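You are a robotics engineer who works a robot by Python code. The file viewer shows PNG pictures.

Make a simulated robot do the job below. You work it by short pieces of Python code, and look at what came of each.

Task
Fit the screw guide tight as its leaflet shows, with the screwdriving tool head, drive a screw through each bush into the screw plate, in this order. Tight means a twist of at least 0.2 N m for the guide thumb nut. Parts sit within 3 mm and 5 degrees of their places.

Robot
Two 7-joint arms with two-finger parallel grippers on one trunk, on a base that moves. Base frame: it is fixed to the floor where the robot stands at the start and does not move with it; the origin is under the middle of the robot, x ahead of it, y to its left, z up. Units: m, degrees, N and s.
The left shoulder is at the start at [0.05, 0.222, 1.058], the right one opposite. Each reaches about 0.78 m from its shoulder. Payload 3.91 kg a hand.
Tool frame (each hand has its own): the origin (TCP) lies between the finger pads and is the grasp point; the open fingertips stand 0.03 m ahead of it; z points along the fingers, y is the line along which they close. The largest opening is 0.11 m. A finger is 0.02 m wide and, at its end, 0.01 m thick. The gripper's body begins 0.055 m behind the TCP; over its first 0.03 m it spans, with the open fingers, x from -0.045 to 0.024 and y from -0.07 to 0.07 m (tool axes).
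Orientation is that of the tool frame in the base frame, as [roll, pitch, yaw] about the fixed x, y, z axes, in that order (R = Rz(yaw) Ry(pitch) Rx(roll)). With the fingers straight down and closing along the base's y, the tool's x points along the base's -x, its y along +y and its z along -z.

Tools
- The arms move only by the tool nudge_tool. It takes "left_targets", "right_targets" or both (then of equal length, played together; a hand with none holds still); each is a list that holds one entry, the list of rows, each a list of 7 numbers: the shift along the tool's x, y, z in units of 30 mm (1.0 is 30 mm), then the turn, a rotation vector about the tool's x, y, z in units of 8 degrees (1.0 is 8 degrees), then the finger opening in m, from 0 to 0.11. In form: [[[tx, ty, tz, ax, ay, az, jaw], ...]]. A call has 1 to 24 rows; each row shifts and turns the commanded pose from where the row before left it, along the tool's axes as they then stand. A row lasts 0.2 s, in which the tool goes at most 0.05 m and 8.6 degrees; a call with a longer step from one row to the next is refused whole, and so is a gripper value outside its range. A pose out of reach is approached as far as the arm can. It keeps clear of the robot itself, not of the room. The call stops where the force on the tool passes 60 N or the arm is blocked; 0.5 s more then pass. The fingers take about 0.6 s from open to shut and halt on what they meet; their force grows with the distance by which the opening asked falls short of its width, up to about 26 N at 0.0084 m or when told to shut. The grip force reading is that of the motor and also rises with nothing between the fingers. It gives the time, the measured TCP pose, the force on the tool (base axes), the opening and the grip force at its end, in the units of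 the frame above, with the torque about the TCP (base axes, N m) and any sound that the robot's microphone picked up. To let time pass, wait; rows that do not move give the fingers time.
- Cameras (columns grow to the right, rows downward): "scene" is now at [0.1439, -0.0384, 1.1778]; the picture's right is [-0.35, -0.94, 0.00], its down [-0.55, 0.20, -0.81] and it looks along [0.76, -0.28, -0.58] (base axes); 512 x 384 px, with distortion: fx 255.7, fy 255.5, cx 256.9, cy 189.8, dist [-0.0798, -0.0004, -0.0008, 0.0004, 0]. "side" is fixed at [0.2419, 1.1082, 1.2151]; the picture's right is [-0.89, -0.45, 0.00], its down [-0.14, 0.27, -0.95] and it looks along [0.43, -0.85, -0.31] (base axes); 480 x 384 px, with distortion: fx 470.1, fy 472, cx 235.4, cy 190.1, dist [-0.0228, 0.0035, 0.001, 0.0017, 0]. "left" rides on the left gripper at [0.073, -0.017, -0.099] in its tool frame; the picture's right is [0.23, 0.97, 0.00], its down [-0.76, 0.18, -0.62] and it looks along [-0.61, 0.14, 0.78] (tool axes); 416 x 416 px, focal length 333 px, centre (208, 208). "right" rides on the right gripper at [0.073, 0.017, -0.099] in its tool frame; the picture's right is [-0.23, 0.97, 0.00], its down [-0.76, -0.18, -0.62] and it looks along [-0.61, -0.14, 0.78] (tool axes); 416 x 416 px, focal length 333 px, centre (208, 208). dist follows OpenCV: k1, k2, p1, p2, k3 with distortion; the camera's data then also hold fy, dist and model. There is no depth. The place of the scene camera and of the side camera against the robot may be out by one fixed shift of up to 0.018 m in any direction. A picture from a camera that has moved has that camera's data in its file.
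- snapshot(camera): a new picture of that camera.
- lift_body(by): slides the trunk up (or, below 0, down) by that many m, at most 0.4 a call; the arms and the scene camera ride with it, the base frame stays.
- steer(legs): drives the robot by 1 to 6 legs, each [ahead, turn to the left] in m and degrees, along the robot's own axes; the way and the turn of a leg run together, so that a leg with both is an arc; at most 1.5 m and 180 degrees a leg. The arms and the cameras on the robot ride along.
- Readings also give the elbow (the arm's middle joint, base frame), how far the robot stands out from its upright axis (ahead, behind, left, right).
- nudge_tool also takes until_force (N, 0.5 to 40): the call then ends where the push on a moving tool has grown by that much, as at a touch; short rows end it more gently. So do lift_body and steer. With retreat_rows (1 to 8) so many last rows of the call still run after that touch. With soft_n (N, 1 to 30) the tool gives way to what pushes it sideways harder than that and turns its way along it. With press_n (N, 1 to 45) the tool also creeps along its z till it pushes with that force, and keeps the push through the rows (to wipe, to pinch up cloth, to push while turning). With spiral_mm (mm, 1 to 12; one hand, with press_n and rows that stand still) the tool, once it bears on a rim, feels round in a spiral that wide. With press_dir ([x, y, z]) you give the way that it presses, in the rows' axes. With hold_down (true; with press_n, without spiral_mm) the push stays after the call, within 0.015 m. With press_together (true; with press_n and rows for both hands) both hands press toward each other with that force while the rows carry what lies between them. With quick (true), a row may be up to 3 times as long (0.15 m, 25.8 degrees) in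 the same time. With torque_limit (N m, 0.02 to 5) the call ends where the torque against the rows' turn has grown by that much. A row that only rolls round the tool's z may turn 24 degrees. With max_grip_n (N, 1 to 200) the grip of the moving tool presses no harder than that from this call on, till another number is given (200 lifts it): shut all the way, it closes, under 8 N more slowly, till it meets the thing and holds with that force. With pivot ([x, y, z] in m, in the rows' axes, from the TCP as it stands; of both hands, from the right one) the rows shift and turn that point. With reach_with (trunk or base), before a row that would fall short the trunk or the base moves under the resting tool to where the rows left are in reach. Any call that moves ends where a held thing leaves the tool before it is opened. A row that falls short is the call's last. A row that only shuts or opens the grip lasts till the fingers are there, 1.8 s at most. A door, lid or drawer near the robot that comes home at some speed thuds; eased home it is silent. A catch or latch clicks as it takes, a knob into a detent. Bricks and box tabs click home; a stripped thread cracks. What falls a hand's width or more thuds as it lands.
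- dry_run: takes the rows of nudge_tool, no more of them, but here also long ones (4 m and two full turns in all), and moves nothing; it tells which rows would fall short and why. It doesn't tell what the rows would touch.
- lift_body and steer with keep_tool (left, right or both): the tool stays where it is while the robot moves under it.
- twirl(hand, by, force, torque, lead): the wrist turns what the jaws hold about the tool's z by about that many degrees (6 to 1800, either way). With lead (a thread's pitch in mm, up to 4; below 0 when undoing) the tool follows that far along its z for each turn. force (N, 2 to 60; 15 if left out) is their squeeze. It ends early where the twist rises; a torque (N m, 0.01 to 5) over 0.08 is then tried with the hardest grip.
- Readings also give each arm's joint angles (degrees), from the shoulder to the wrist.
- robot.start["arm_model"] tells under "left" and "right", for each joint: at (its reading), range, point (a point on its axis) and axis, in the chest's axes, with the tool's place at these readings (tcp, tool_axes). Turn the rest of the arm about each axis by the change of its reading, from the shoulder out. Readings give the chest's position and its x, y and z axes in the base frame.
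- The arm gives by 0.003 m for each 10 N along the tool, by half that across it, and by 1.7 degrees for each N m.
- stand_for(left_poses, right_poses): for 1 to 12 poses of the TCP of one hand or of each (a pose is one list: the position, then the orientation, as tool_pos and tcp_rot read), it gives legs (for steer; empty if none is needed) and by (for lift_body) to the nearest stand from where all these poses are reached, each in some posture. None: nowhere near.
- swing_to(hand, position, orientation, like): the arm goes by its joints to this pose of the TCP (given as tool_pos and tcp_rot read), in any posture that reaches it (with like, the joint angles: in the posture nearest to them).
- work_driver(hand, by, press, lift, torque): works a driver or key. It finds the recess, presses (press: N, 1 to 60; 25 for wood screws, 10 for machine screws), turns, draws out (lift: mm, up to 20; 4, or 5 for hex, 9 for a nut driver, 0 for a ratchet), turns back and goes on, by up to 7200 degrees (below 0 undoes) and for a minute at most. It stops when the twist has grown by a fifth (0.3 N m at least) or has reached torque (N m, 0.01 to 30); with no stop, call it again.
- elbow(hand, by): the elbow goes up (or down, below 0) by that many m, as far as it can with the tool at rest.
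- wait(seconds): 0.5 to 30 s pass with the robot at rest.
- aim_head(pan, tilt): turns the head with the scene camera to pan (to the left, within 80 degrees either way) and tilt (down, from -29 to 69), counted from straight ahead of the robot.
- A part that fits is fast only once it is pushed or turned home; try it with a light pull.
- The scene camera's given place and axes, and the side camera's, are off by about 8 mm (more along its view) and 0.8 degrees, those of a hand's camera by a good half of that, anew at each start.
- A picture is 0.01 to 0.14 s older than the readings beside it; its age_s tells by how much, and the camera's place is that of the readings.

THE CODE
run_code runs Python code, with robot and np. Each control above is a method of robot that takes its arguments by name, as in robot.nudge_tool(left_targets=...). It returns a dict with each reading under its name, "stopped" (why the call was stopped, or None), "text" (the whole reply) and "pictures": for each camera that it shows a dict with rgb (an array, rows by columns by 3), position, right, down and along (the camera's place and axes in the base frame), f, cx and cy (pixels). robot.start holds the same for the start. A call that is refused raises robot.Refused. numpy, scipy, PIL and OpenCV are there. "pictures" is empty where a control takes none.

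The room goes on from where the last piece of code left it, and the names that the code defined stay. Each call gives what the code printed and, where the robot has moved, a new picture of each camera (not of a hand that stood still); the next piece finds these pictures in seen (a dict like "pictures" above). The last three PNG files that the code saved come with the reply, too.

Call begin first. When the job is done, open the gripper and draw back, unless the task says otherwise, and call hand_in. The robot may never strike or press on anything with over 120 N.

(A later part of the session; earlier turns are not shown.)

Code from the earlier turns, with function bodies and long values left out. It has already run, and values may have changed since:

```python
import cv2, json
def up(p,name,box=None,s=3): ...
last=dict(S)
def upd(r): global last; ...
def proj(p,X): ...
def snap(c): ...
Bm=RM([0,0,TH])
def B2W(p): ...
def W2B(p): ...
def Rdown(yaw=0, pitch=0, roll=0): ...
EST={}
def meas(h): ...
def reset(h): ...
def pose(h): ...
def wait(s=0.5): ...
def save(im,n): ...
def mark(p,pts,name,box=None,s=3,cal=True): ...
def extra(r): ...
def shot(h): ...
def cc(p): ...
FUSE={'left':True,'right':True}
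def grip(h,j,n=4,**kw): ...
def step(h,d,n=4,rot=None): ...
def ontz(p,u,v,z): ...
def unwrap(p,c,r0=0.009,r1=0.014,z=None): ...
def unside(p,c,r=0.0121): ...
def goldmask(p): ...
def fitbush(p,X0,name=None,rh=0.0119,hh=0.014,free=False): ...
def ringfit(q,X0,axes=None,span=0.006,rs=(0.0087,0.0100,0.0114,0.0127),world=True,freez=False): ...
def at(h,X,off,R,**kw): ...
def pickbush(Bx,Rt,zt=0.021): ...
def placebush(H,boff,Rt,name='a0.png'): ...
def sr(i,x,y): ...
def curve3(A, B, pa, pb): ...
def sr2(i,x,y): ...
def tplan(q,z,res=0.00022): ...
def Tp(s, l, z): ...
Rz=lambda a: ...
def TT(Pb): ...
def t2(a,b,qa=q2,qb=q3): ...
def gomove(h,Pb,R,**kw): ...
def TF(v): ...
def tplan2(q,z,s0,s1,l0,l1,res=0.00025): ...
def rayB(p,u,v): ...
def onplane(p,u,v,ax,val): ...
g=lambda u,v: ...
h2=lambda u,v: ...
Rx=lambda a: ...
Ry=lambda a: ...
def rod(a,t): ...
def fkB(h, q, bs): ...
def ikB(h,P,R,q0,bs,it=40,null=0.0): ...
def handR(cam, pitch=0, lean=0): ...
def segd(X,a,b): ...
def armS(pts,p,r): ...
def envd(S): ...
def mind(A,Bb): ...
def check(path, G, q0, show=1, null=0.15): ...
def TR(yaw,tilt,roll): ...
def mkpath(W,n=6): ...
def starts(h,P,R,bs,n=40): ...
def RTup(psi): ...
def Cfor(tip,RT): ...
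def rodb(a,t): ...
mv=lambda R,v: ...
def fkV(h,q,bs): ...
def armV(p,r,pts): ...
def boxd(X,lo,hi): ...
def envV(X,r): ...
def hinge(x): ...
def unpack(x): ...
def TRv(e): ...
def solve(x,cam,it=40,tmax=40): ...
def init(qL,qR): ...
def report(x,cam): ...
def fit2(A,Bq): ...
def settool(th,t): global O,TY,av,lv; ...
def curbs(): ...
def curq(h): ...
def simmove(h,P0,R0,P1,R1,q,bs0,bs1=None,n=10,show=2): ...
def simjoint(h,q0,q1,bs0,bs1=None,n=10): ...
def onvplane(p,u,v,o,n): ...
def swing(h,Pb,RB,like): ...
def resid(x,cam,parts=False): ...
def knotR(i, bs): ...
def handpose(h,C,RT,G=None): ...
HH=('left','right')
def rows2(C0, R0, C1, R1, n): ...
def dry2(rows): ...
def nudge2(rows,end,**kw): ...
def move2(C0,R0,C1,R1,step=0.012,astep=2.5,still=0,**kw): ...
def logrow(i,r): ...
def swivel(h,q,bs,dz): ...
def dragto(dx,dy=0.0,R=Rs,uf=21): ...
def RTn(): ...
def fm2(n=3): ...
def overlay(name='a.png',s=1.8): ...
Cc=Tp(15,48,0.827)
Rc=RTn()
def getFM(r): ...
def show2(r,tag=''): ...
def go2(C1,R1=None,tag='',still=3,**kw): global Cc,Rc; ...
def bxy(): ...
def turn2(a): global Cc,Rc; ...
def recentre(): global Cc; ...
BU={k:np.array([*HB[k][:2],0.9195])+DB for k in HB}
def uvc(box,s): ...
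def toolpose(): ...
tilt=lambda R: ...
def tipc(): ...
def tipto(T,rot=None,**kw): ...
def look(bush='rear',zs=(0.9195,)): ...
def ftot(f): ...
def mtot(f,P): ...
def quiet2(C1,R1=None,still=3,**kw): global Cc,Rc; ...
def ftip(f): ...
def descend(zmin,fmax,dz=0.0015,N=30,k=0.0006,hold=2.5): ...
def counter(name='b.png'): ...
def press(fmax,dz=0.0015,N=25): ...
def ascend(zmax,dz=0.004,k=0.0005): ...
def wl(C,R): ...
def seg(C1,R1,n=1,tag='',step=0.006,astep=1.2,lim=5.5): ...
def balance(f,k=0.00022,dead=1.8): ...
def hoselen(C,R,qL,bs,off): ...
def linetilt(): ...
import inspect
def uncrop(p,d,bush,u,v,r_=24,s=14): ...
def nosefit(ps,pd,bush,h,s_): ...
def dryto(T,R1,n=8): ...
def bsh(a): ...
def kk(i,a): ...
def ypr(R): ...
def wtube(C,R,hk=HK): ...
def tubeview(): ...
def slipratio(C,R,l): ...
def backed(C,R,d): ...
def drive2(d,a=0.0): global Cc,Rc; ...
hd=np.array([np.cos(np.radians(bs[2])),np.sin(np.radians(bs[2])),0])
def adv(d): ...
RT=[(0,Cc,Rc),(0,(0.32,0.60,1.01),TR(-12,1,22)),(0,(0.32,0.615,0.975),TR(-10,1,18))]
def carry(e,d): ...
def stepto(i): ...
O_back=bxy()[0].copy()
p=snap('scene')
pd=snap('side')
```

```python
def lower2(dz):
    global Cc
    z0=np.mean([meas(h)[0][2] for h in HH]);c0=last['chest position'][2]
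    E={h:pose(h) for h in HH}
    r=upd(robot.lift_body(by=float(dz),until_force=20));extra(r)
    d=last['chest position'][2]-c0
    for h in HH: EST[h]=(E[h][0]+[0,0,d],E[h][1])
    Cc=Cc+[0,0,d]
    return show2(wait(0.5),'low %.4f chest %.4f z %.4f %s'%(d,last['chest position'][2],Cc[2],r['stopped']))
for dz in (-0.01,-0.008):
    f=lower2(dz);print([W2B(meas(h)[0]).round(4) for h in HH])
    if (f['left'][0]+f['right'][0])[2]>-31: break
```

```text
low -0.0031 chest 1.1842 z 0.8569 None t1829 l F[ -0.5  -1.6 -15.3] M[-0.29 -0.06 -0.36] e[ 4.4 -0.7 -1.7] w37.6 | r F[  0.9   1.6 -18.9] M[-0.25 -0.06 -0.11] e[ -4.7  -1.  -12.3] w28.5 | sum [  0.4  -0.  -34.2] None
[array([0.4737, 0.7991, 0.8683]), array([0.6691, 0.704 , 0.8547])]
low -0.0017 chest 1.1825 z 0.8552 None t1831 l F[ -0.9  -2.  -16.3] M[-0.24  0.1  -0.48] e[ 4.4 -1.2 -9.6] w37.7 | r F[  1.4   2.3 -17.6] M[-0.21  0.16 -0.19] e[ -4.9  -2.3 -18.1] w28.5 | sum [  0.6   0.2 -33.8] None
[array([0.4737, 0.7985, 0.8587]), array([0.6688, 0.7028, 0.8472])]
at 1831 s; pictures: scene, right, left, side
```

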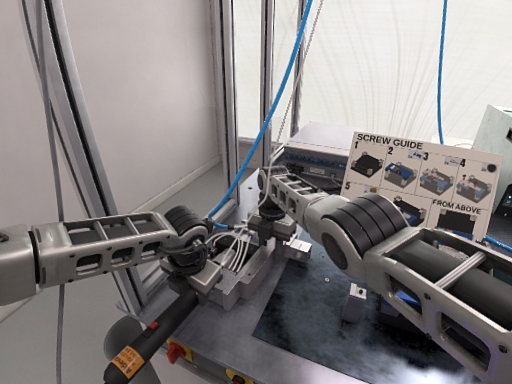

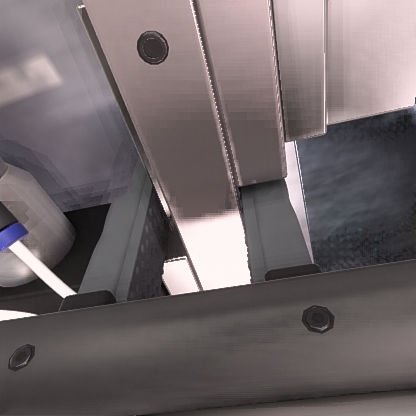

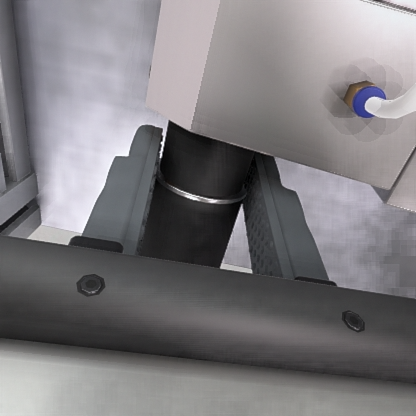

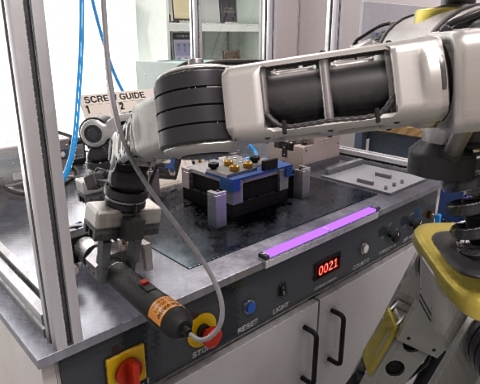

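```python
recentre()
print(curq('left'),curq('right'),curbs())
print([l for l in last['text'].split('\n') if 'elbow' in l or 'trunk' in l or 'chest' in l])
for h in HH:
    p,r,pts,axs=fkB(h,curq(h),curbs());S=armS(pts,p,r);print(h,p.round(3),W2B(meas(h)[0]).round(3),pts[3].round(3),{k:round(float(v),3) for k,v in envd(S).items()})
print(Cc)
p=snap('scene');up(p,'a.png',(160,100,512,384),3)
```

```text
recentred [ -0.4  -1.7 -13.8]
[  83.2    1.5 -108.    63.   -99.2   66.9   19.1] [  71.     1.6  -16.2   10.1   18.   -85.  -131.6] (np.float64(0.07781579579102858), np.float64(0.45136302675940226), 43.08, np.float64(1.1824999999999999))
['left_elbow: [0.4683, 0.725, 1.1405]', 'right_elbow: [0.6287, 0.3131, 1.1051]', 'trunk travel left (down, up): [-0.417, 0.065]', 'chest position: [0.2322, 0.3948, 1.1825]', 'chest axes: [[0.9253, 0.3793, -0.0033], [-0.3793, 0.9253, 0.0007], [0.0033, 0.0006, 1.0]]']
left [0.474 0.799 0.861] [0.474 0.799 0.859] [0.186 0.841 1.141] {'left': 0.028, 'fix': 0.242, 'tab': 0.089, 'leaf': 0.435}
right [0.668 0.705 0.849] [0.669 0.703 0.847] [0.478 0.518 1.104] {'left': 0.108, 'fix': 0.14, 'tab': 0.086, 'leaf': 0.217}
[0.5766 0.7523 0.8414]
at 1832 s; pictures: a.png
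```

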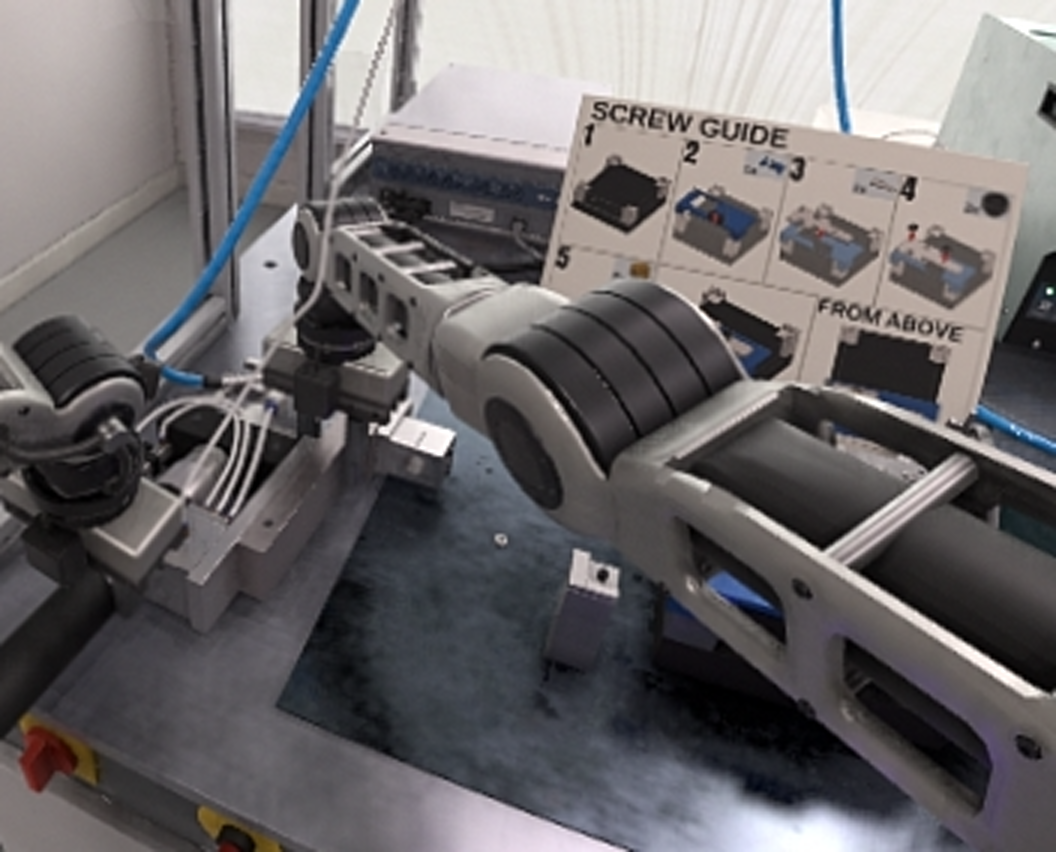

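```python
f=go2(Cc+[-0.008,0,0],tag='nearer',step=0.002)
for i in range(12):
    f=go2(Cc+[0,0,-0.002],tag='z %.4f'%(Cc[2]-0.002),step=0.002)
    fl,fr=f['left'][0][2],f['right'][0][2]
    print('      ',[W2B(meas(h)[0]).round(4) for h in HH],curq('right')[3],round(curbs()[3],4))
    if fl>-4 or fr>-4: break
p=snap('scene');up(p,'a.png',(120,100,400,360),4)
```

```text
Traceback (most recent call last):
  File "code161", line 23, in go2
    r=move2(Cc,Rc,np.array(C1,float),R1,still=still,**kw);Cc,Rc=np.array(C1,float),R1
  File "code144", line 33, in move2
    return nudge2(rows,end,**kw)
  File "code144", line 22, in nudge2
    r=upd(robot.nudge_tool(left_targets=[rows['left']],right_targets=[rows['right']],**kw));extra(r)
                                                                                            ~~~~~^^^
  File "code37", line 4, in extra
    keys=set(S.keys())|{'stops so far','left_mean force','right_mean force'}
             ^^^^^^
AttributeError: 'numpy.ndarray' object has no attribute 'keys'
at 1835 s; pictures: scene, right, left, side
```

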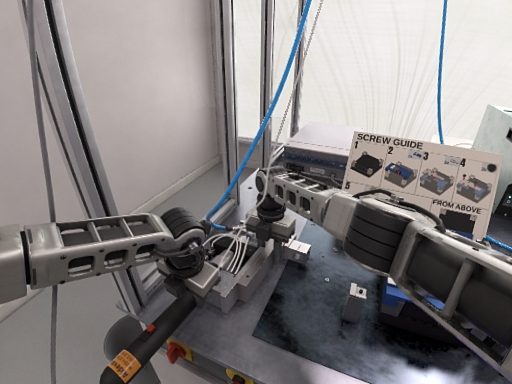

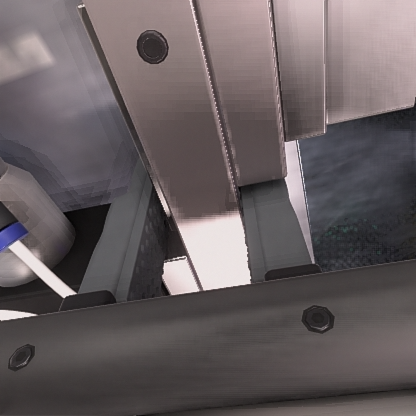

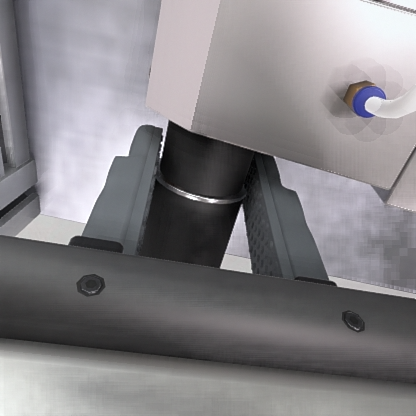

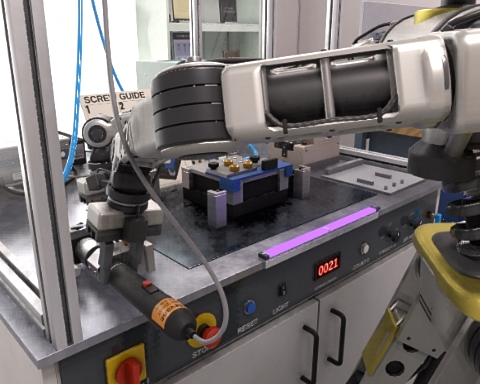

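```python
S=robot.start
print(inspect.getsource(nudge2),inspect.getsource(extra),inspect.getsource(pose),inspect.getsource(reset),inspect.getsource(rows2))
import types,dis
used={}
for k,fn in list(globals().items()):
    if isinstance(fn,types.FunctionType):
        def names(co):
            out={i.argval for i in dis.get_instructions(co) if i.opname=='LOAD_GLOBAL'}
            for c_ in co.co_consts:
                if isinstance(c_,types.CodeType): out|=names(c_)
            return out
        for n_ in names(fn.__code__):
            if n_ in ('W','V','C0','d','c','o','p','r','a','R1','C1','hd','bs','RT','AW','WR','HK','q0','pl','res','w','v','rb','tl','S','f','C','R','b','qL','pts','axs','u','ims','root'): used.setdefault(n_,[]).append(k)
print(used)
print({h:(W2B(meas(h)[0]).round(4),W2B(pose(h)[0]).round(4)) for h in HH})
```

```text
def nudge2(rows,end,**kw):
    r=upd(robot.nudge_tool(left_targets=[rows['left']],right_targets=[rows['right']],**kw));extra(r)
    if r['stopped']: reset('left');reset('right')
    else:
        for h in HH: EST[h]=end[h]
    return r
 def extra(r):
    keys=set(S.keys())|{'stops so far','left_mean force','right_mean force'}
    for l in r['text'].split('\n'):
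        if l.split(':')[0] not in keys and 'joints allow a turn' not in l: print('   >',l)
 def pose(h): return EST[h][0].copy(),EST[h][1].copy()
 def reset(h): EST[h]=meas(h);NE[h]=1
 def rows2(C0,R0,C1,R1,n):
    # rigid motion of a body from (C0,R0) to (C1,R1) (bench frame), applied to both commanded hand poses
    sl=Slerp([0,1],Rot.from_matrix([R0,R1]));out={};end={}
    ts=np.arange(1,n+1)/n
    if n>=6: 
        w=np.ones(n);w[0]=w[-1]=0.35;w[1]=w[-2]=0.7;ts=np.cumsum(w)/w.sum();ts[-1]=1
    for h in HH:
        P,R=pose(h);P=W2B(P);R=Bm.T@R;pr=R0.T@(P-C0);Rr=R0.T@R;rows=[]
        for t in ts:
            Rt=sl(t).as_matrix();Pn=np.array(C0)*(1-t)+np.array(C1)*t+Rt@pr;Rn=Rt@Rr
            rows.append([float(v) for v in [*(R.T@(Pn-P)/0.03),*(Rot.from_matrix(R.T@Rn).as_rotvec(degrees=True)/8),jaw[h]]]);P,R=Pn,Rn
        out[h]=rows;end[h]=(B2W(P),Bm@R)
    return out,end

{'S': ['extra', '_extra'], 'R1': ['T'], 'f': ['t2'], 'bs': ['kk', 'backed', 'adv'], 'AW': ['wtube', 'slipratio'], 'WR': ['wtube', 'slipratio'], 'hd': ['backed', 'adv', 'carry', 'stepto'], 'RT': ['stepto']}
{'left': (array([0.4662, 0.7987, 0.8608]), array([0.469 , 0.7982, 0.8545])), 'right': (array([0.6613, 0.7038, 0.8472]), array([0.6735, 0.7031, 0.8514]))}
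at 1835 s; pictures: none, as the robot has not moved
```

```python
for h in HH: EST[h]=(EST[h][0]+B2W(np.array([-0.008,0,0])),EST[h][1])
Cc=Cc+[-0.008,0,0]
f=show2(wait(0.5),'now')
for i in range(12):
    f=go2(Cc+[0,0,-0.002],tag='z %.4f'%(Cc[2]-0.002),step=0.002)
    fl,fr=f['left'][0][2],f['right'][0][2]
    print('      ',[W2B(meas(h)[0]).round(4) for h in HH],curq('right')[3],round(curbs()[3],4))
    if fl>-4 or fr>-4: break
p=snap('scene');up(p,'a.png',(120,100,400,360),4)
```

```text
now t1835 l F[  0.6  -1.5 -16.2] M[-0.23  0.05 -0.35] e[5.1 0.7 6.3] w37.7 | r F[  0.3   1.2 -18. ] M[-0.24  0.11 -0.05] e[-4.2  0.5 -4.3] w28.5 | sum [  0.9  -0.3 -34.3] None
z 0.8394 t1836 l F[ -0.1  -1.4 -15.8] M[-0.22  0.03 -0.4 ] e[5.6 0.1 4.2] w37.7 | r F[  1.1   1.9 -18. ] M[-0.25  0.14 -0.12] e[-4.2  0.1 -4.4] w28.5 | sum [  1.    0.4 -33.8] None
       [array([0.4666, 0.798 , 0.8567]), array([0.6613, 0.7034, 0.845 ])] 23.6 1.1821
z 0.8374 t1837 l F[ -2.2  -0.7 -16. ] M[-0.26  0.04 -0.43] e[5.3 0.  6.2] w37.7 | r F[  3.1   1.5 -18.1] M[-0.18  0.18 -0.18] e[-5.2 -0.1 -4.4] w28.5 | sum [  0.9   0.7 -34. ] None
       [array([0.4663, 0.798 , 0.8567]), array([0.6603, 0.7032, 0.843 ])] 22.8 1.1821
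z 0.8354 t1838 l F[ -0.3  -0.2 -14.6] M[-0.03  0.07 -0.28] e[ 5.8 -0.4  5.7] w37.7 | r F[  2.2   0.3 -16.5] M[-0.08 -0.02 -0.08] e[-4.3  0.  -3.8] w28.5 | sum [  1.9  -0.  -31.1] None
       [array([0.4668, 0.7975, 0.8542]), array([0.6612, 0.7033, 0.8416])] 23.3 1.1821
z 0.8334 t1840 l F[ -0.1   0.6 -13.1] M[ 0.08 -0.03 -0.2 ] e[5.1 0.7 6.8] w37.7 | r F[  0.9   0.5 -15.1] M[ 0.2  -0.16  0.  ] e[-4.2  0.5 -2.4] w28.5 | sum [  0.9   1.  -28.1] None
       [array([0.4662, 0.7987, 0.8533]), array([0.6614, 0.7038, 0.841 ])] 24.1 1.1821
z 0.8314 t1841 l F[  1.    2.1 -11.6] M[ 0.07 -0.07 -0.06] e[ 4.  -1.5  7.3] w37.7 | r F[ -0.2  -3.1 -10. ] M[ 0.46 -0.31  0.11] e[-3.8  0.6 -1.3] w28.5 | sum [  0.7  -0.9 -21.6] None
       [array([0.465 , 0.7965, 0.8518]), array([0.6617, 0.7038, 0.8401])] 24.6 1.1819
z 0.8294 t1842 l F[  1.3   0.8 -10.3] M[ 0.1  -0.12  0.02] e[ 5.2 -0.1  5.8] w37.7 | r F[-2.3 -4.4 -7.8] M[ 0.52 -0.42  0.14] e[-3.6  1.   0.4] w28.5 | sum [ -1.2  -3.6 -18.1] None
       [array([0.4662, 0.7978, 0.8483]), array([0.6619, 0.7042, 0.8398])] 24.1 1.1819
z 0.8274 t1843 l F[ 1.7  1.3 -9.1] M[ 0.16 -0.14  0.06] e[ 4.3 -0.5  7.4] w37.7 | r F[-2.2 -4.9 -5.8] M[ 0.63 -0.54  0.07] e[-3.9  2.   1.6] w29.4 | sum [ -0.7  -3.5 -14.9] None
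       [array([0.4653, 0.7975, 0.8479]), array([0.6617, 0.7053, 0.839 ])] 24.7 1.1831
z 0.8254 t1844 l F[ 0.8  2.2 -8.9] M[ 0.14 -0.19  0.04] e[ 4.7 -0.9  8.7] w37.7 | r F[-1.7 -5.9 -2.8] M[ 0.65 -0.66  0.1 ] e[-3.6  0.4  3.3] w29.4 | sum [ -1.1  -3.6 -11.7] None
       [array([0.4657, 0.7971, 0.8472]), array([0.6619, 0.7037, 0.8387])] 25.2 1.1831
at 1844 s; pictures: scene, right, left, side, a.png
```

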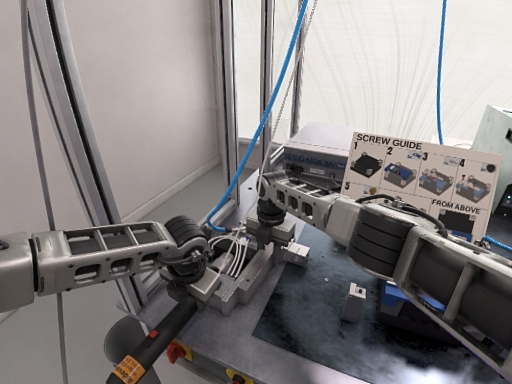

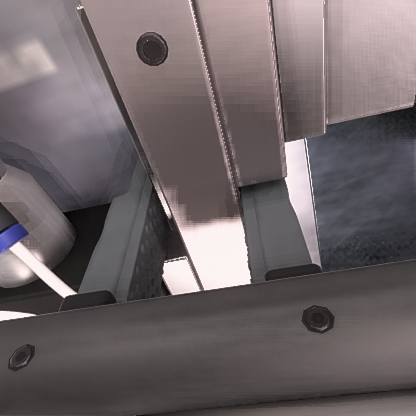

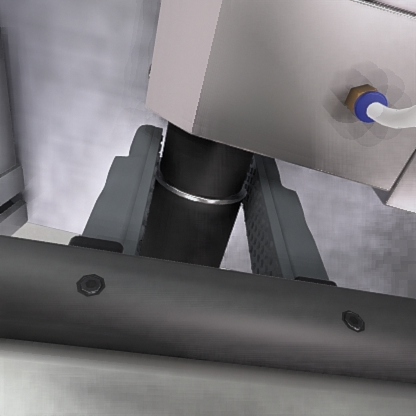

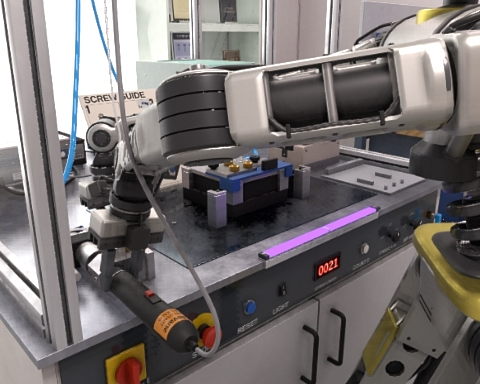

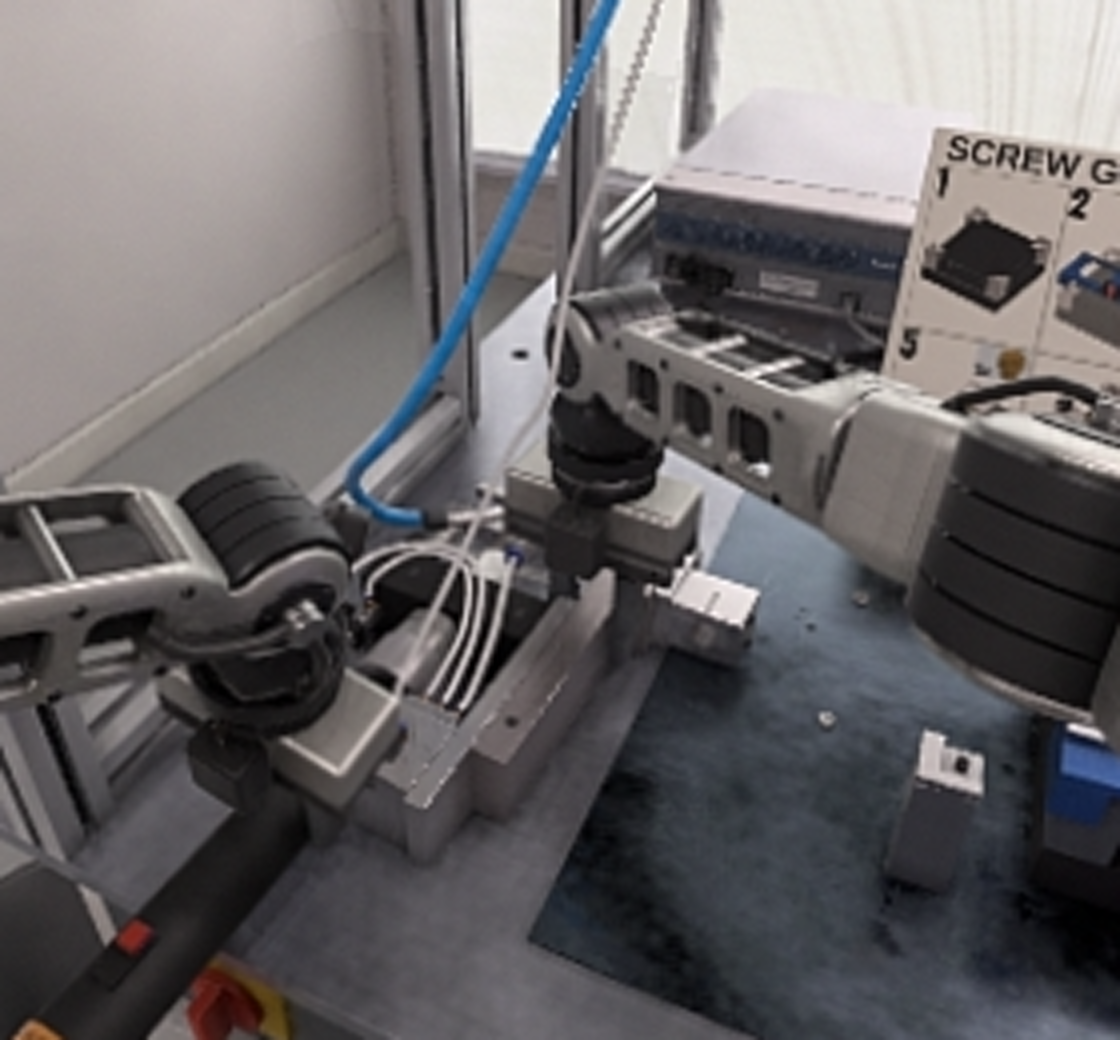

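```python
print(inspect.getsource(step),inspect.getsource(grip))
for i in range(8):
    step('left',np.array([0,0,-0.0015]),n=2);f=show2(wait(0.5),'left down');print('      ',[W2B(meas(h)[0]).round(4) for h in HH])
    if f['left'][0][2]>-1.5: break
```

```text
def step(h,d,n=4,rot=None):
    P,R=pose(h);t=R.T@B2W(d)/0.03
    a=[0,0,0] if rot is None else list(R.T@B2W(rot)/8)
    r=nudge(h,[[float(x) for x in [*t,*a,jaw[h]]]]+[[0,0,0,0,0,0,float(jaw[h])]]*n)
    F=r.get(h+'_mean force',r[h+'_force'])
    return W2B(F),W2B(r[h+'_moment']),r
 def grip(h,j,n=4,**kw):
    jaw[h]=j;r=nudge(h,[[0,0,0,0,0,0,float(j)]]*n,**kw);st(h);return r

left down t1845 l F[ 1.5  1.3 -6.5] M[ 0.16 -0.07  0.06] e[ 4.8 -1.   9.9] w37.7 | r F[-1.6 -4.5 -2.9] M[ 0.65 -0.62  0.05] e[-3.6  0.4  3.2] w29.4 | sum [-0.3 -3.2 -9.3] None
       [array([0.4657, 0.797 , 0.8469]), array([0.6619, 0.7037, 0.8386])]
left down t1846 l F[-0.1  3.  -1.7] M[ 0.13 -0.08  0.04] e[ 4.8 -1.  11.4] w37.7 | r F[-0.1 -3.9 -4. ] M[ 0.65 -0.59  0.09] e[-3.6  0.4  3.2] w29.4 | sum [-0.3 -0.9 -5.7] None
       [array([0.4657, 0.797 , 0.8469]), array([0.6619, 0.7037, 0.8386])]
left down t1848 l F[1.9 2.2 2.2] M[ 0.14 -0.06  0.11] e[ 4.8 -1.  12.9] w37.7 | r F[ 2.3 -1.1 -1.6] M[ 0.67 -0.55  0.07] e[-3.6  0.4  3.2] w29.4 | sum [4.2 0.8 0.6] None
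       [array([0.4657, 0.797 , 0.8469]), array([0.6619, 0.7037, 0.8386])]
at 1848 s; pictures: scene, side
```

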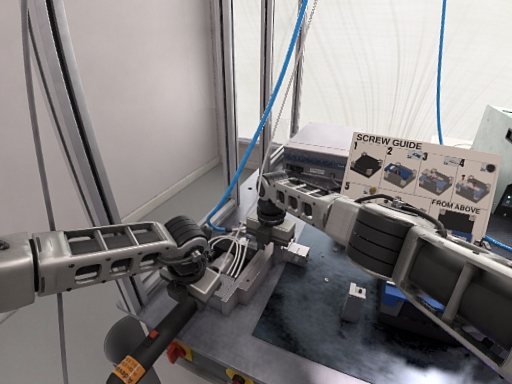

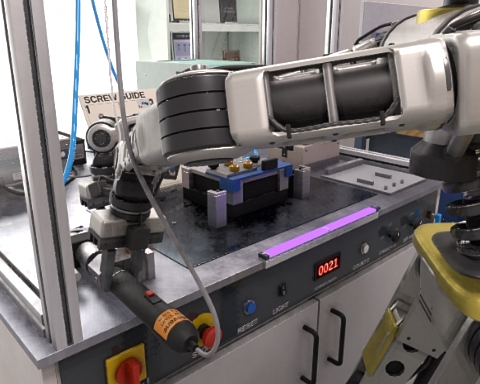

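```python
r=grip('right',0.040,n=5);f=show2(wait(0.5),'R open')
r=grip('left',0.047,n=5);f=show2(wait(0.5),'L open')
for h in HH: FUSE[h]=True;reset(h);print(h,W2B(meas(h)[0]).round(4),(Bm.T@meas(h)[1]).round(3))
cur=overlay('c.png');p=snap('scene');up(p,'a.png',(120,100,400,360),4)
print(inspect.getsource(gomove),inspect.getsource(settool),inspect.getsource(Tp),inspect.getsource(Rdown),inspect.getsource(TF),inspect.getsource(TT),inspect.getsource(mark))
```

```text
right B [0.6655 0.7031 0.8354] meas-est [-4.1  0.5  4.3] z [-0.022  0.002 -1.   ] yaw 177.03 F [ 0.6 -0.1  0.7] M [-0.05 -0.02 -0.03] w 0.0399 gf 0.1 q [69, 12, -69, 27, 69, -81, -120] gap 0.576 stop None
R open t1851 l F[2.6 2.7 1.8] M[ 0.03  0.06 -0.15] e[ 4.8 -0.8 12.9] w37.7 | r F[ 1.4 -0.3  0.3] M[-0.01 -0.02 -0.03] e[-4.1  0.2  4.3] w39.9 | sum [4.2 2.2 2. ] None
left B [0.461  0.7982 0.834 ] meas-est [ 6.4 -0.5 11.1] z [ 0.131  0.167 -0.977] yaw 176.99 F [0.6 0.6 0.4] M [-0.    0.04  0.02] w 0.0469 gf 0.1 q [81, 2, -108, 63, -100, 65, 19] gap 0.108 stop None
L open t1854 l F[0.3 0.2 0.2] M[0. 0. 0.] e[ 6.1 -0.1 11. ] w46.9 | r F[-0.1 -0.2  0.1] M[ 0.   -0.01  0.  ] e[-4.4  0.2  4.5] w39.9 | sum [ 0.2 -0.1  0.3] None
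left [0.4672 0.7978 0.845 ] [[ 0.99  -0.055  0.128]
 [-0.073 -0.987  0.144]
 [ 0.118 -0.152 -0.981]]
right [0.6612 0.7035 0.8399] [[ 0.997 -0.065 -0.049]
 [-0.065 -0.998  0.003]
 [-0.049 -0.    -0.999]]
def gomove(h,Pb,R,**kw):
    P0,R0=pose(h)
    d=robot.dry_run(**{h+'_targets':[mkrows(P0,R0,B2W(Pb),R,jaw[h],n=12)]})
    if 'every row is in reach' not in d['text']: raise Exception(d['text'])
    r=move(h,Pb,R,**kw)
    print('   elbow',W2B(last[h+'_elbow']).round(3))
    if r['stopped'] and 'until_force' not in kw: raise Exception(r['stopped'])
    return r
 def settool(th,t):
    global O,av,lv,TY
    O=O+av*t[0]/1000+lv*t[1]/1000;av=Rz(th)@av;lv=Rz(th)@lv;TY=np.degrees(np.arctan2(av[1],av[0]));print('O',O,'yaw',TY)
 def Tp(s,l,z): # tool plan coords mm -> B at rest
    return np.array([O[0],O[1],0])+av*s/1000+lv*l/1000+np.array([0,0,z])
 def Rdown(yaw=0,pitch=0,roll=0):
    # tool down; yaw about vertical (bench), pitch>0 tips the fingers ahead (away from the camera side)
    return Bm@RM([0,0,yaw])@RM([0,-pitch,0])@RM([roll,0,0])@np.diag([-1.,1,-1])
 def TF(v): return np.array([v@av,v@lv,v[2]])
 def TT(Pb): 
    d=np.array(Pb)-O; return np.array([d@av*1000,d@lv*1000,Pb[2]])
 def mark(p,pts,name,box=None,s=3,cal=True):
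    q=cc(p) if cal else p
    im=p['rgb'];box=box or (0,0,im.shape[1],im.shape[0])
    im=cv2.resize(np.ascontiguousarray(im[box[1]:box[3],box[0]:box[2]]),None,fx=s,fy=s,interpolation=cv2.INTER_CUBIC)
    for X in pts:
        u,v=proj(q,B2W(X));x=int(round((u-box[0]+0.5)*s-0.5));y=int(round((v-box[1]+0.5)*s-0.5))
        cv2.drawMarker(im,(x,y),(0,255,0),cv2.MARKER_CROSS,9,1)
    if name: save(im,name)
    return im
at 1854 s; pictures: scene, right, left, side, c.png, a.png
```

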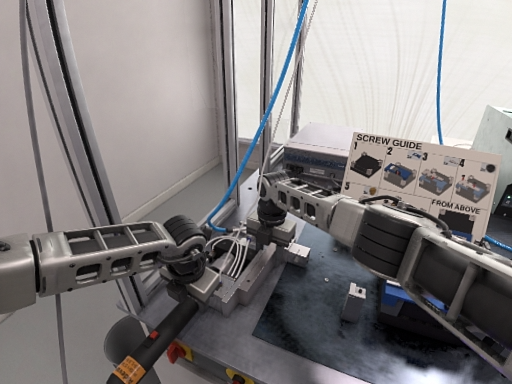

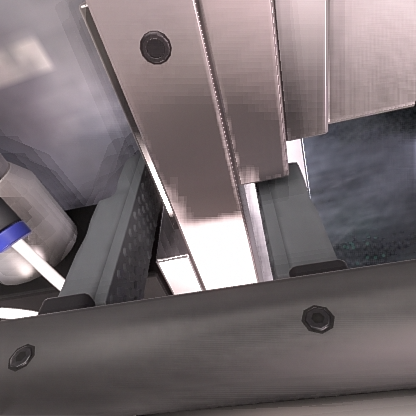

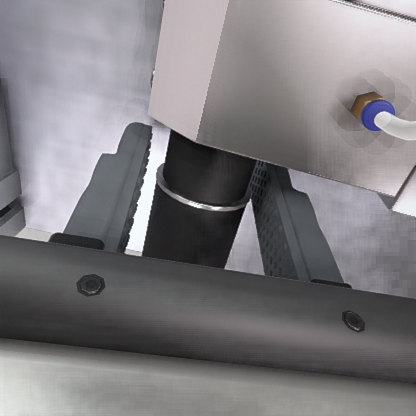

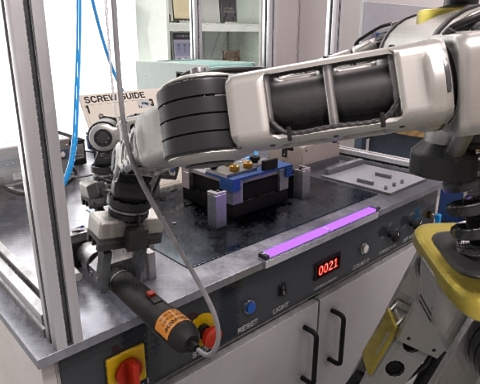

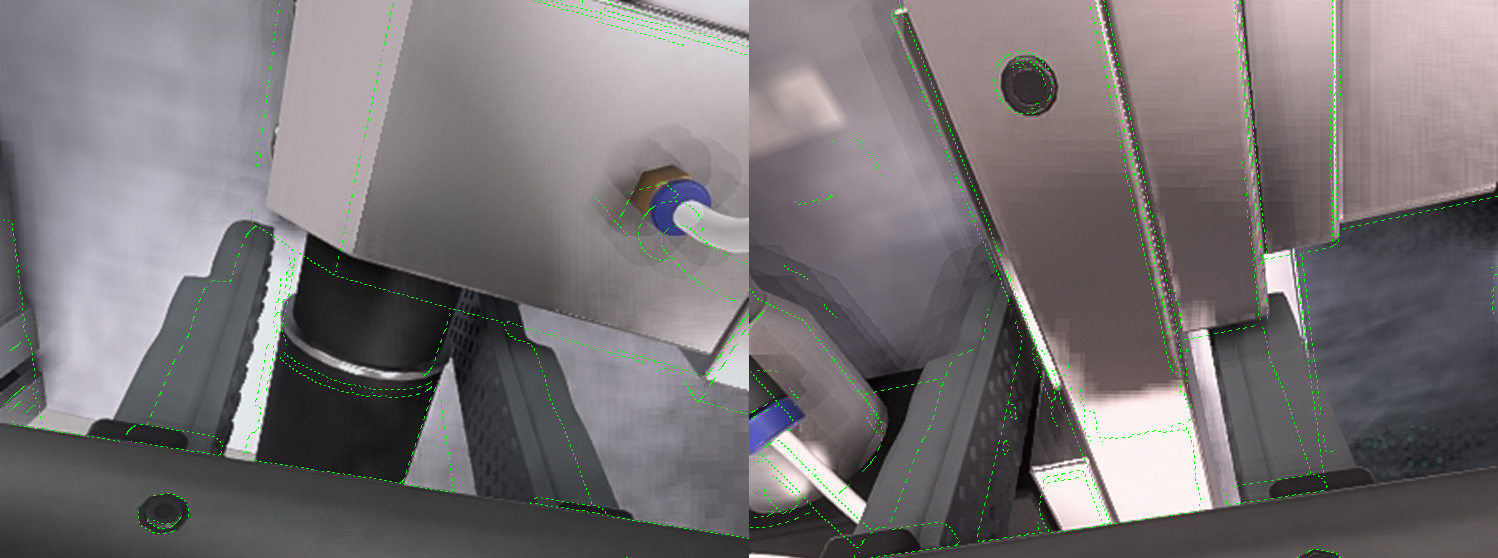

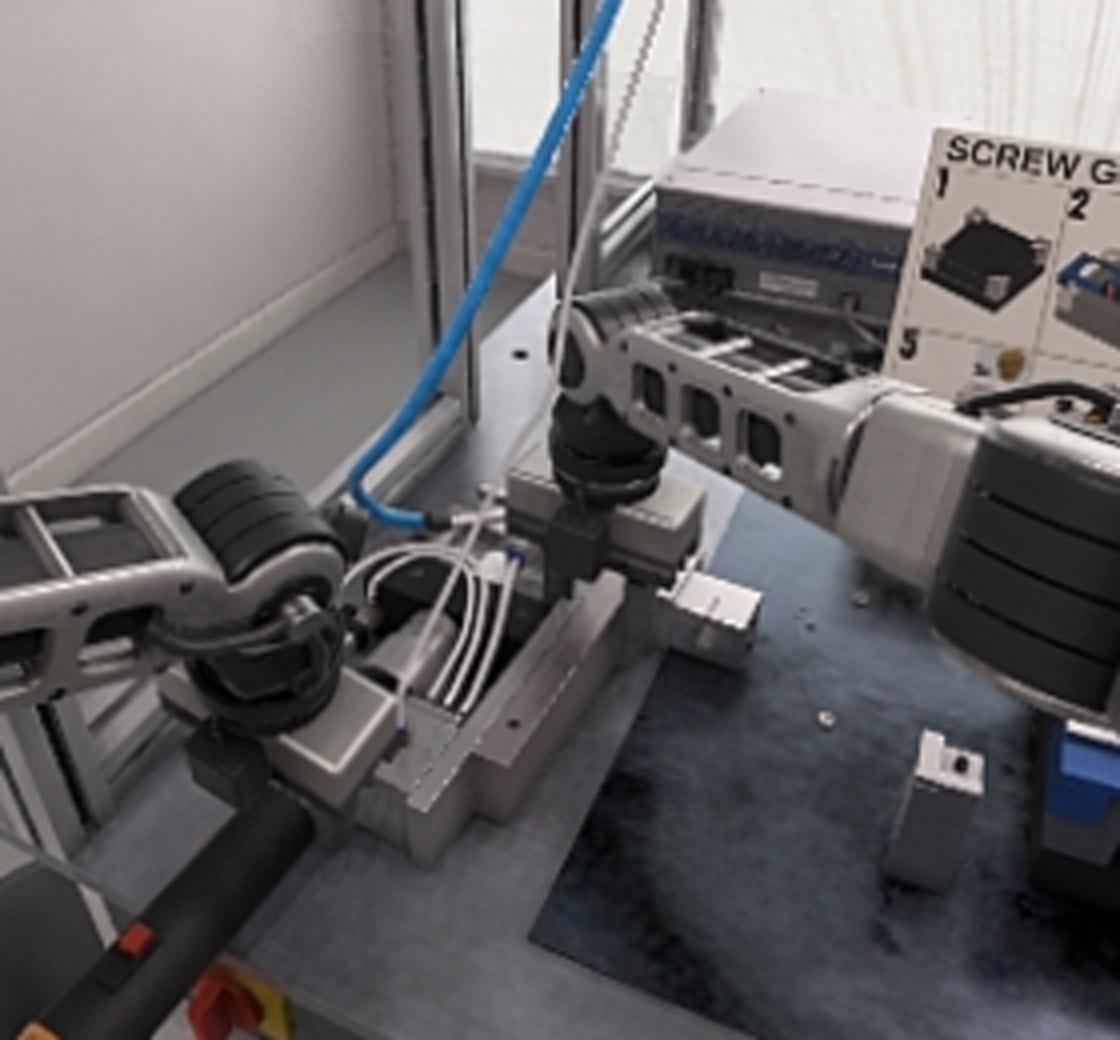

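```python
P,R=pose('right');P=W2B(P)
r=gomove('right',P+[-0.003,0,0.003],R,until_force=5)
r=gomove('right',P+[-0.005,0,0.085],R,until_force=5);print(r['stopped'])
if not r['stopped']:
    r=gomove('right',P+[0.0,-0.07,0.105],R,until_force=6);print(r['stopped'])
p=snap('scene');up(p,'a.png',(120,60,400,320),4)
```

```text
(reset)
right B [0.6555 0.7045 0.8367] meas-est [0. 0. 0.] z [-0.074 -0.028 -0.997] yaw 176.22 F [ 0.3  2.7 -0.1] M [ 0.07  0.01 -0.02] w 0.0403 gf 1.5 q [71, 8, -69, 20, 69, -82, -123] gap 0.577 stop None
   elbow [0.491 0.496 1.094]
   > stopped in row 2 (right hand): the force on the tool changed by as much as was asked; the commanded pose now lies on the row's line, as far along as the tool got
right B [0.6567 0.7049 0.8622] meas-est [0. 0. 0.] z [-0.066 -0.018 -0.998] yaw 176.26 F [1.  2.1 0.4] M [ 0.07  0.05 -0.07] w 0.0404 gf 1.0 q [71, 13, -68, 31, 69, -85, -117] gap 0.576 stop stopped in row 2 (right hand): the force on the tool changed by as much as was asked; the commanded pose now lies on the row's line, as far along as the tool got
   elbow [0.503 0.475 1.092]
stopped in row 2 (right hand): the force on the tool changed by as much as was asked; the commanded pose now lies on the row's line, as far along as the tool got
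at 1857 s; pictures: scene, right, side, a.png
```

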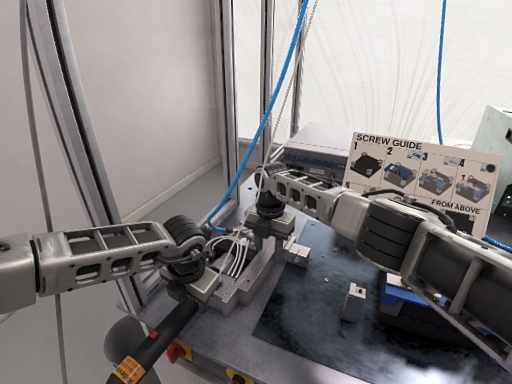

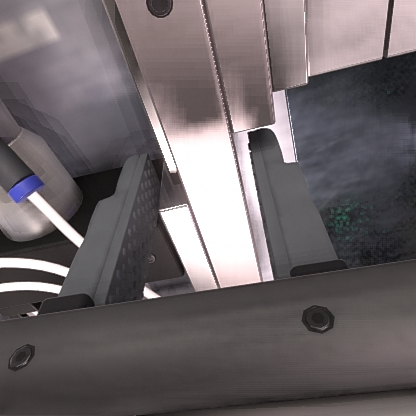

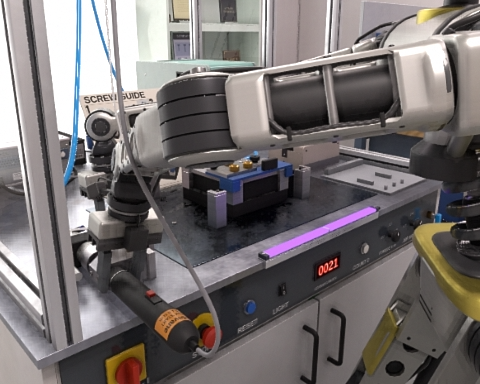

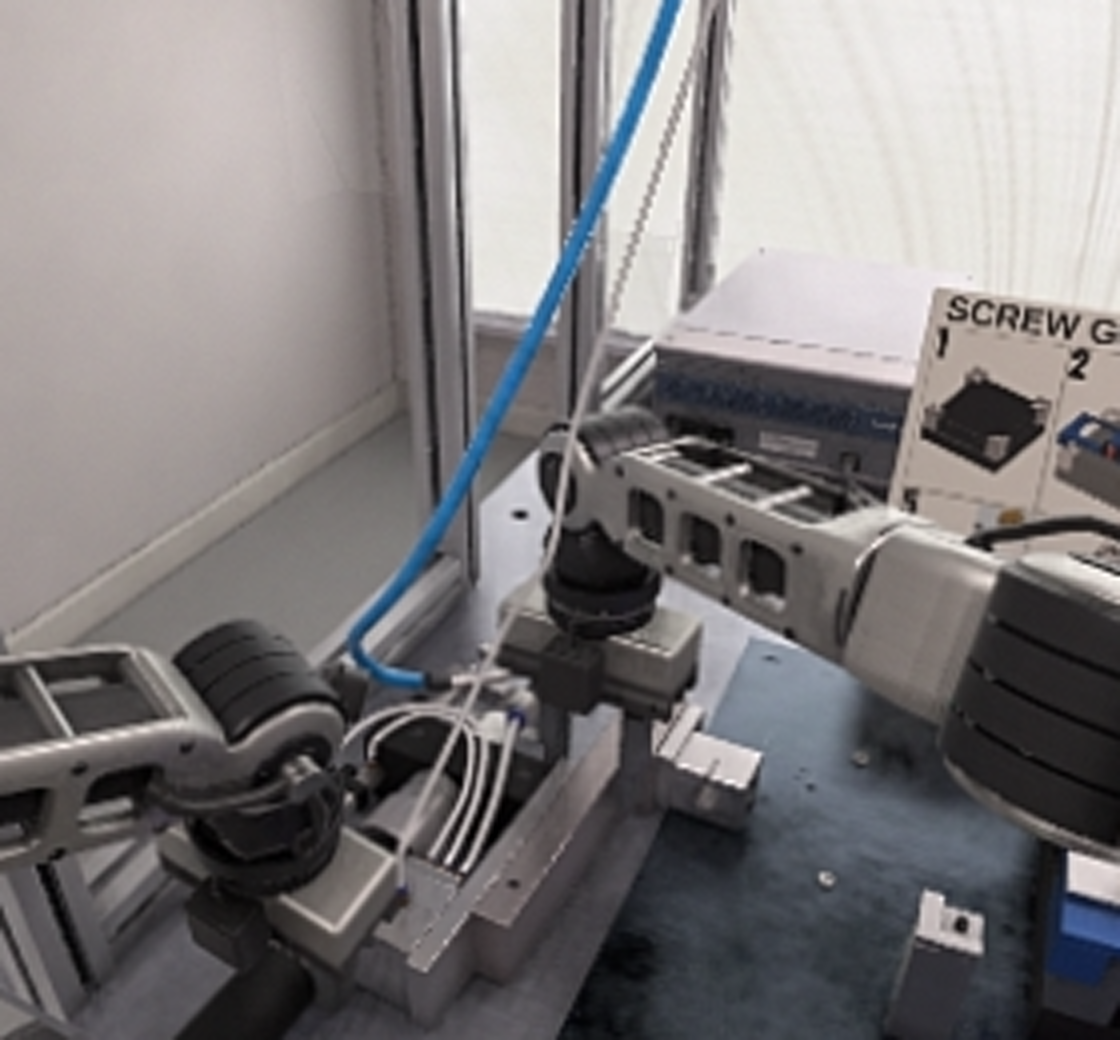

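```python
P,R=pose('right');P=W2B(P)
r=gomove('right',P+[0,0.0025,0.002],R)
r=gomove('right',P+[0,0.003,0.065],R,until_force=7);print(r['stopped'])
if not r['stopped']:
    r=gomove('right',P+[0.005,-0.07,0.085],R,until_force=7);print(r['stopped'])
p=snap('scene');up(p,'a.png',(120,60,400,320),4)
```

```text
(reset)
right B [0.6572 0.7054 0.8604] meas-est [0. 0. 0.] z [-0.066 -0.022 -0.998] yaw 176.18 F [-0.2 -0.1  0.2] M [-0.01  0.03 -0.03] w 0.0399 gf 0.1 q [71, 12, -68, 28, 68, -85, -119] gap 0.576 stop None
   elbow [0.5   0.48  1.096]
right B [0.6571 0.7076 0.9275] meas-est [ 0.4 -0.3  0.4] z [-0.066 -0.02  -0.998] yaw 176.22 F [0.  0.4 0.3] M [0.01 0.04 0.03] w 0.0399 gf 0.0 q [76, 16, -66, 37, 69, -93, -114] gap 0.576 stop None
   elbow [0.514 0.47  1.123]
None
right B [0.661  0.635  0.9475] meas-est [-1.3  0.2  0.6] z [-0.066 -0.019 -0.998] yaw 176.23 F [ 0.5  0.5 -0.4] M [-0.01  0.02 -0.04] w 0.0399 gf 0.1 q [71, 33, -63, 63, 71, -99, -108] gap 0.576 stop None
   elbow [0.547 0.384 1.112]
None
at 1865 s; pictures: scene, right, side, a.png
```

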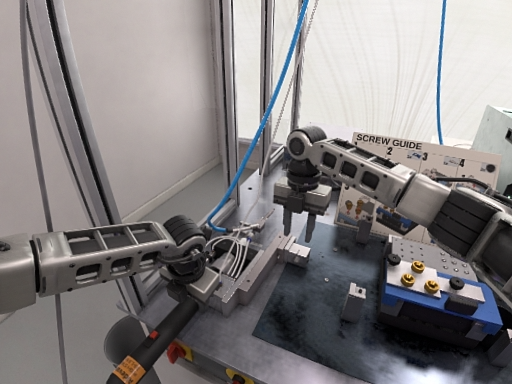

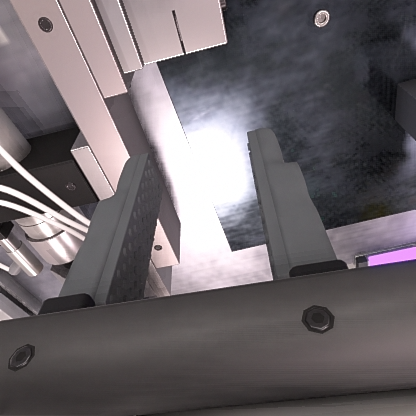

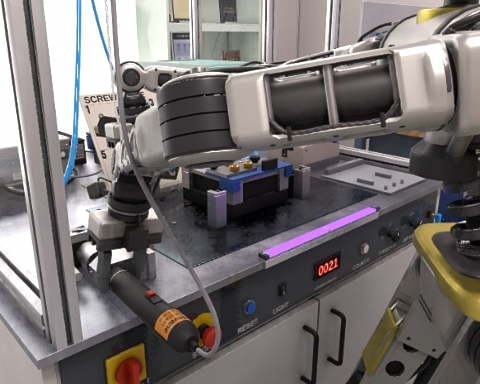

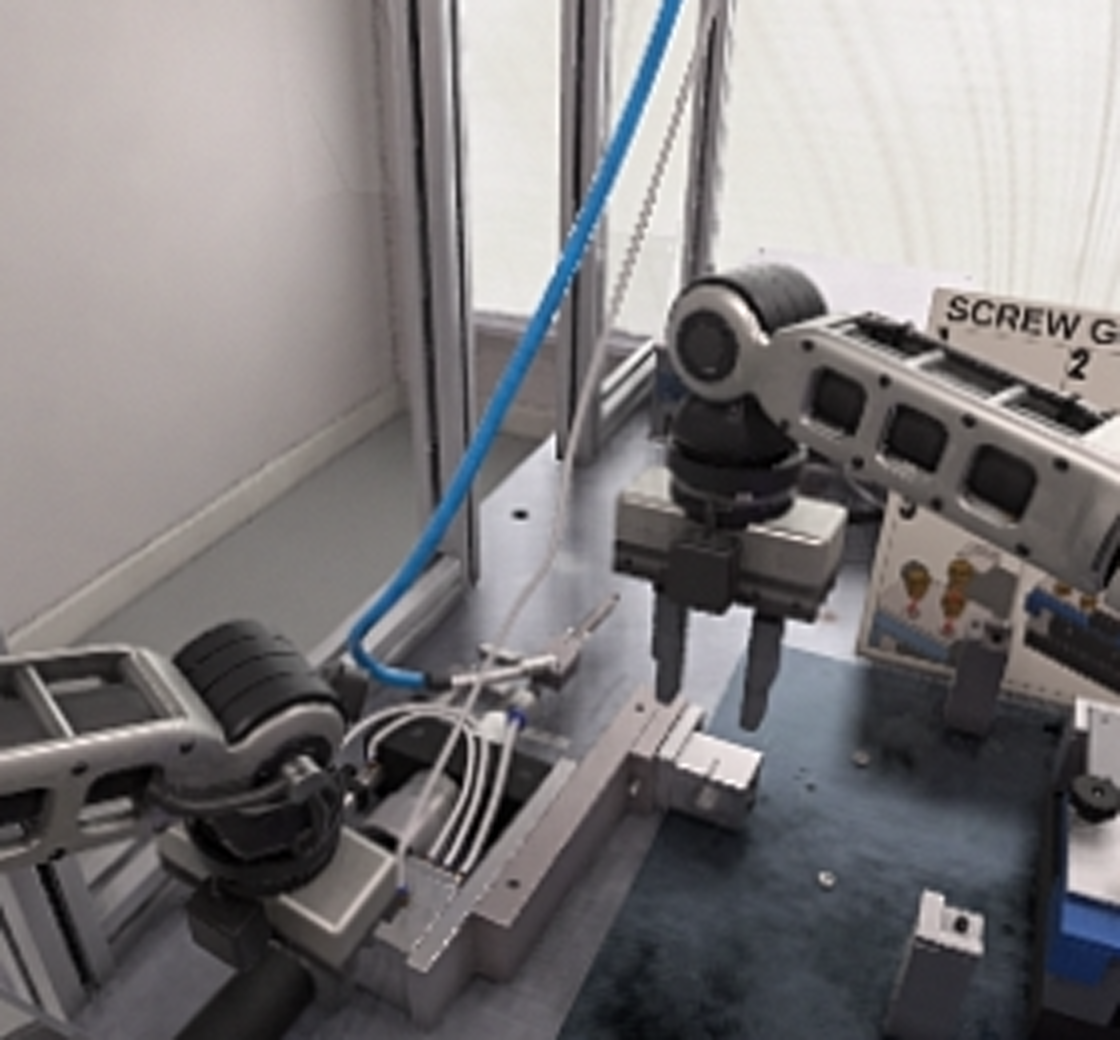

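```python
Rv=Rdown(195,-25);camoff=Bm.T@Rv@np.array([0.073,0.017,-0.099]);print(camoff)
r=gomove('right',[0.64,0.53,1.02],Rdown(185,-15))
r=grip('right',0.085,n=3)
ims=[];PB={}
for b in ('FL','rear','FR'):
    T_=BU[b]+[0,0,0.185]-camoff
    r=gomove('right',T_,Rv)
    p=shot('right');PB[b]=p
    u,v=proj(cc(p),B2W(BU[b]));u,v=int(u),int(v);print(b,u,v)
    ims.append(cv2.resize(np.ascontiguousarray(p['rgb'][max(v-28,0):max(v-28,0)+56,u-28:u+28]),None,fx=8,fy=8,interpolation=cv2.INTER_CUBIC))
save(np.hstack(ims),'a.png')
save(cv2.resize(PB['rear']['rgb'],None,fx=2.4,fy=2.4,interpolation=cv2.INTER_CUBIC),'b.png')
```

```text
[ 0.0279 -0.0101  0.1206]
right B [0.6399 0.5302 1.0198] meas-est [-0.2  0.6 -0.6] z [ 0.26   0.024 -0.965] yaw -174.96 F [-0.8  0.5 -0.8] M [-0.01  0.04 -0.01] w 0.0399 gf 0.1 q [69, 59, -59, 105, 67, -101, -102] gap 0.5 stop None
   elbow [0.551 0.248 1.13 ]
right B [0.6399 0.5302 1.0198] meas-est [-0.4  0.4 -0.9] z [ 0.26   0.024 -0.965] yaw -174.96 F [-0.5 -0.1 -0.4] M [0.01 0.01 0.01] w 0.085 gf 0.1 q [69, 59, -59, 105, 67, -101, -102] gap 0.5 stop None
right B [0.6001 0.4141 0.9837] meas-est [ 0.1  0.2 -0.8] z [ 0.408  0.111 -0.906] yaw -164.96 F [-0.5  0.1 -0.1] M [ 0.01  0.03 -0.02] w 0.085 gf 0.0 q [55, 92, -61, 133, 63, -76, -107] gap 0.352 stop None
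   elbow [0.473 0.109 1.182]
FL 236 125
right B [0.6464 0.3919 0.9838] meas-est [ 1.5 -0.1 -0.8] z [ 0.409  0.109 -0.906] yaw -164.99 F [0.2 0.1 0.4] M [0.02 0.01 0.  ] w 0.085 gf 0.0 q [55, 94, -61, 124, 66, -71, -117] gap 0.345 stop None
   elbow [0.466 0.102 1.184]
rear 236 125
right B [0.6    0.3701 0.9839] meas-est [-0.4 -0.8 -0.2] z [ 0.409  0.109 -0.906] yaw -164.99 F [ 0.8  0.2 -0.6] M [-0.01 -0.01 -0.03] w 0.085 gf 0.0 q [53, 104, -63, 135, 65, -66, -111] gap 0.321 stop None
   elbow [0.433 0.083 1.217]
FR 236 125
at 1870 s; pictures: scene, right, side, a.png, b.png
```

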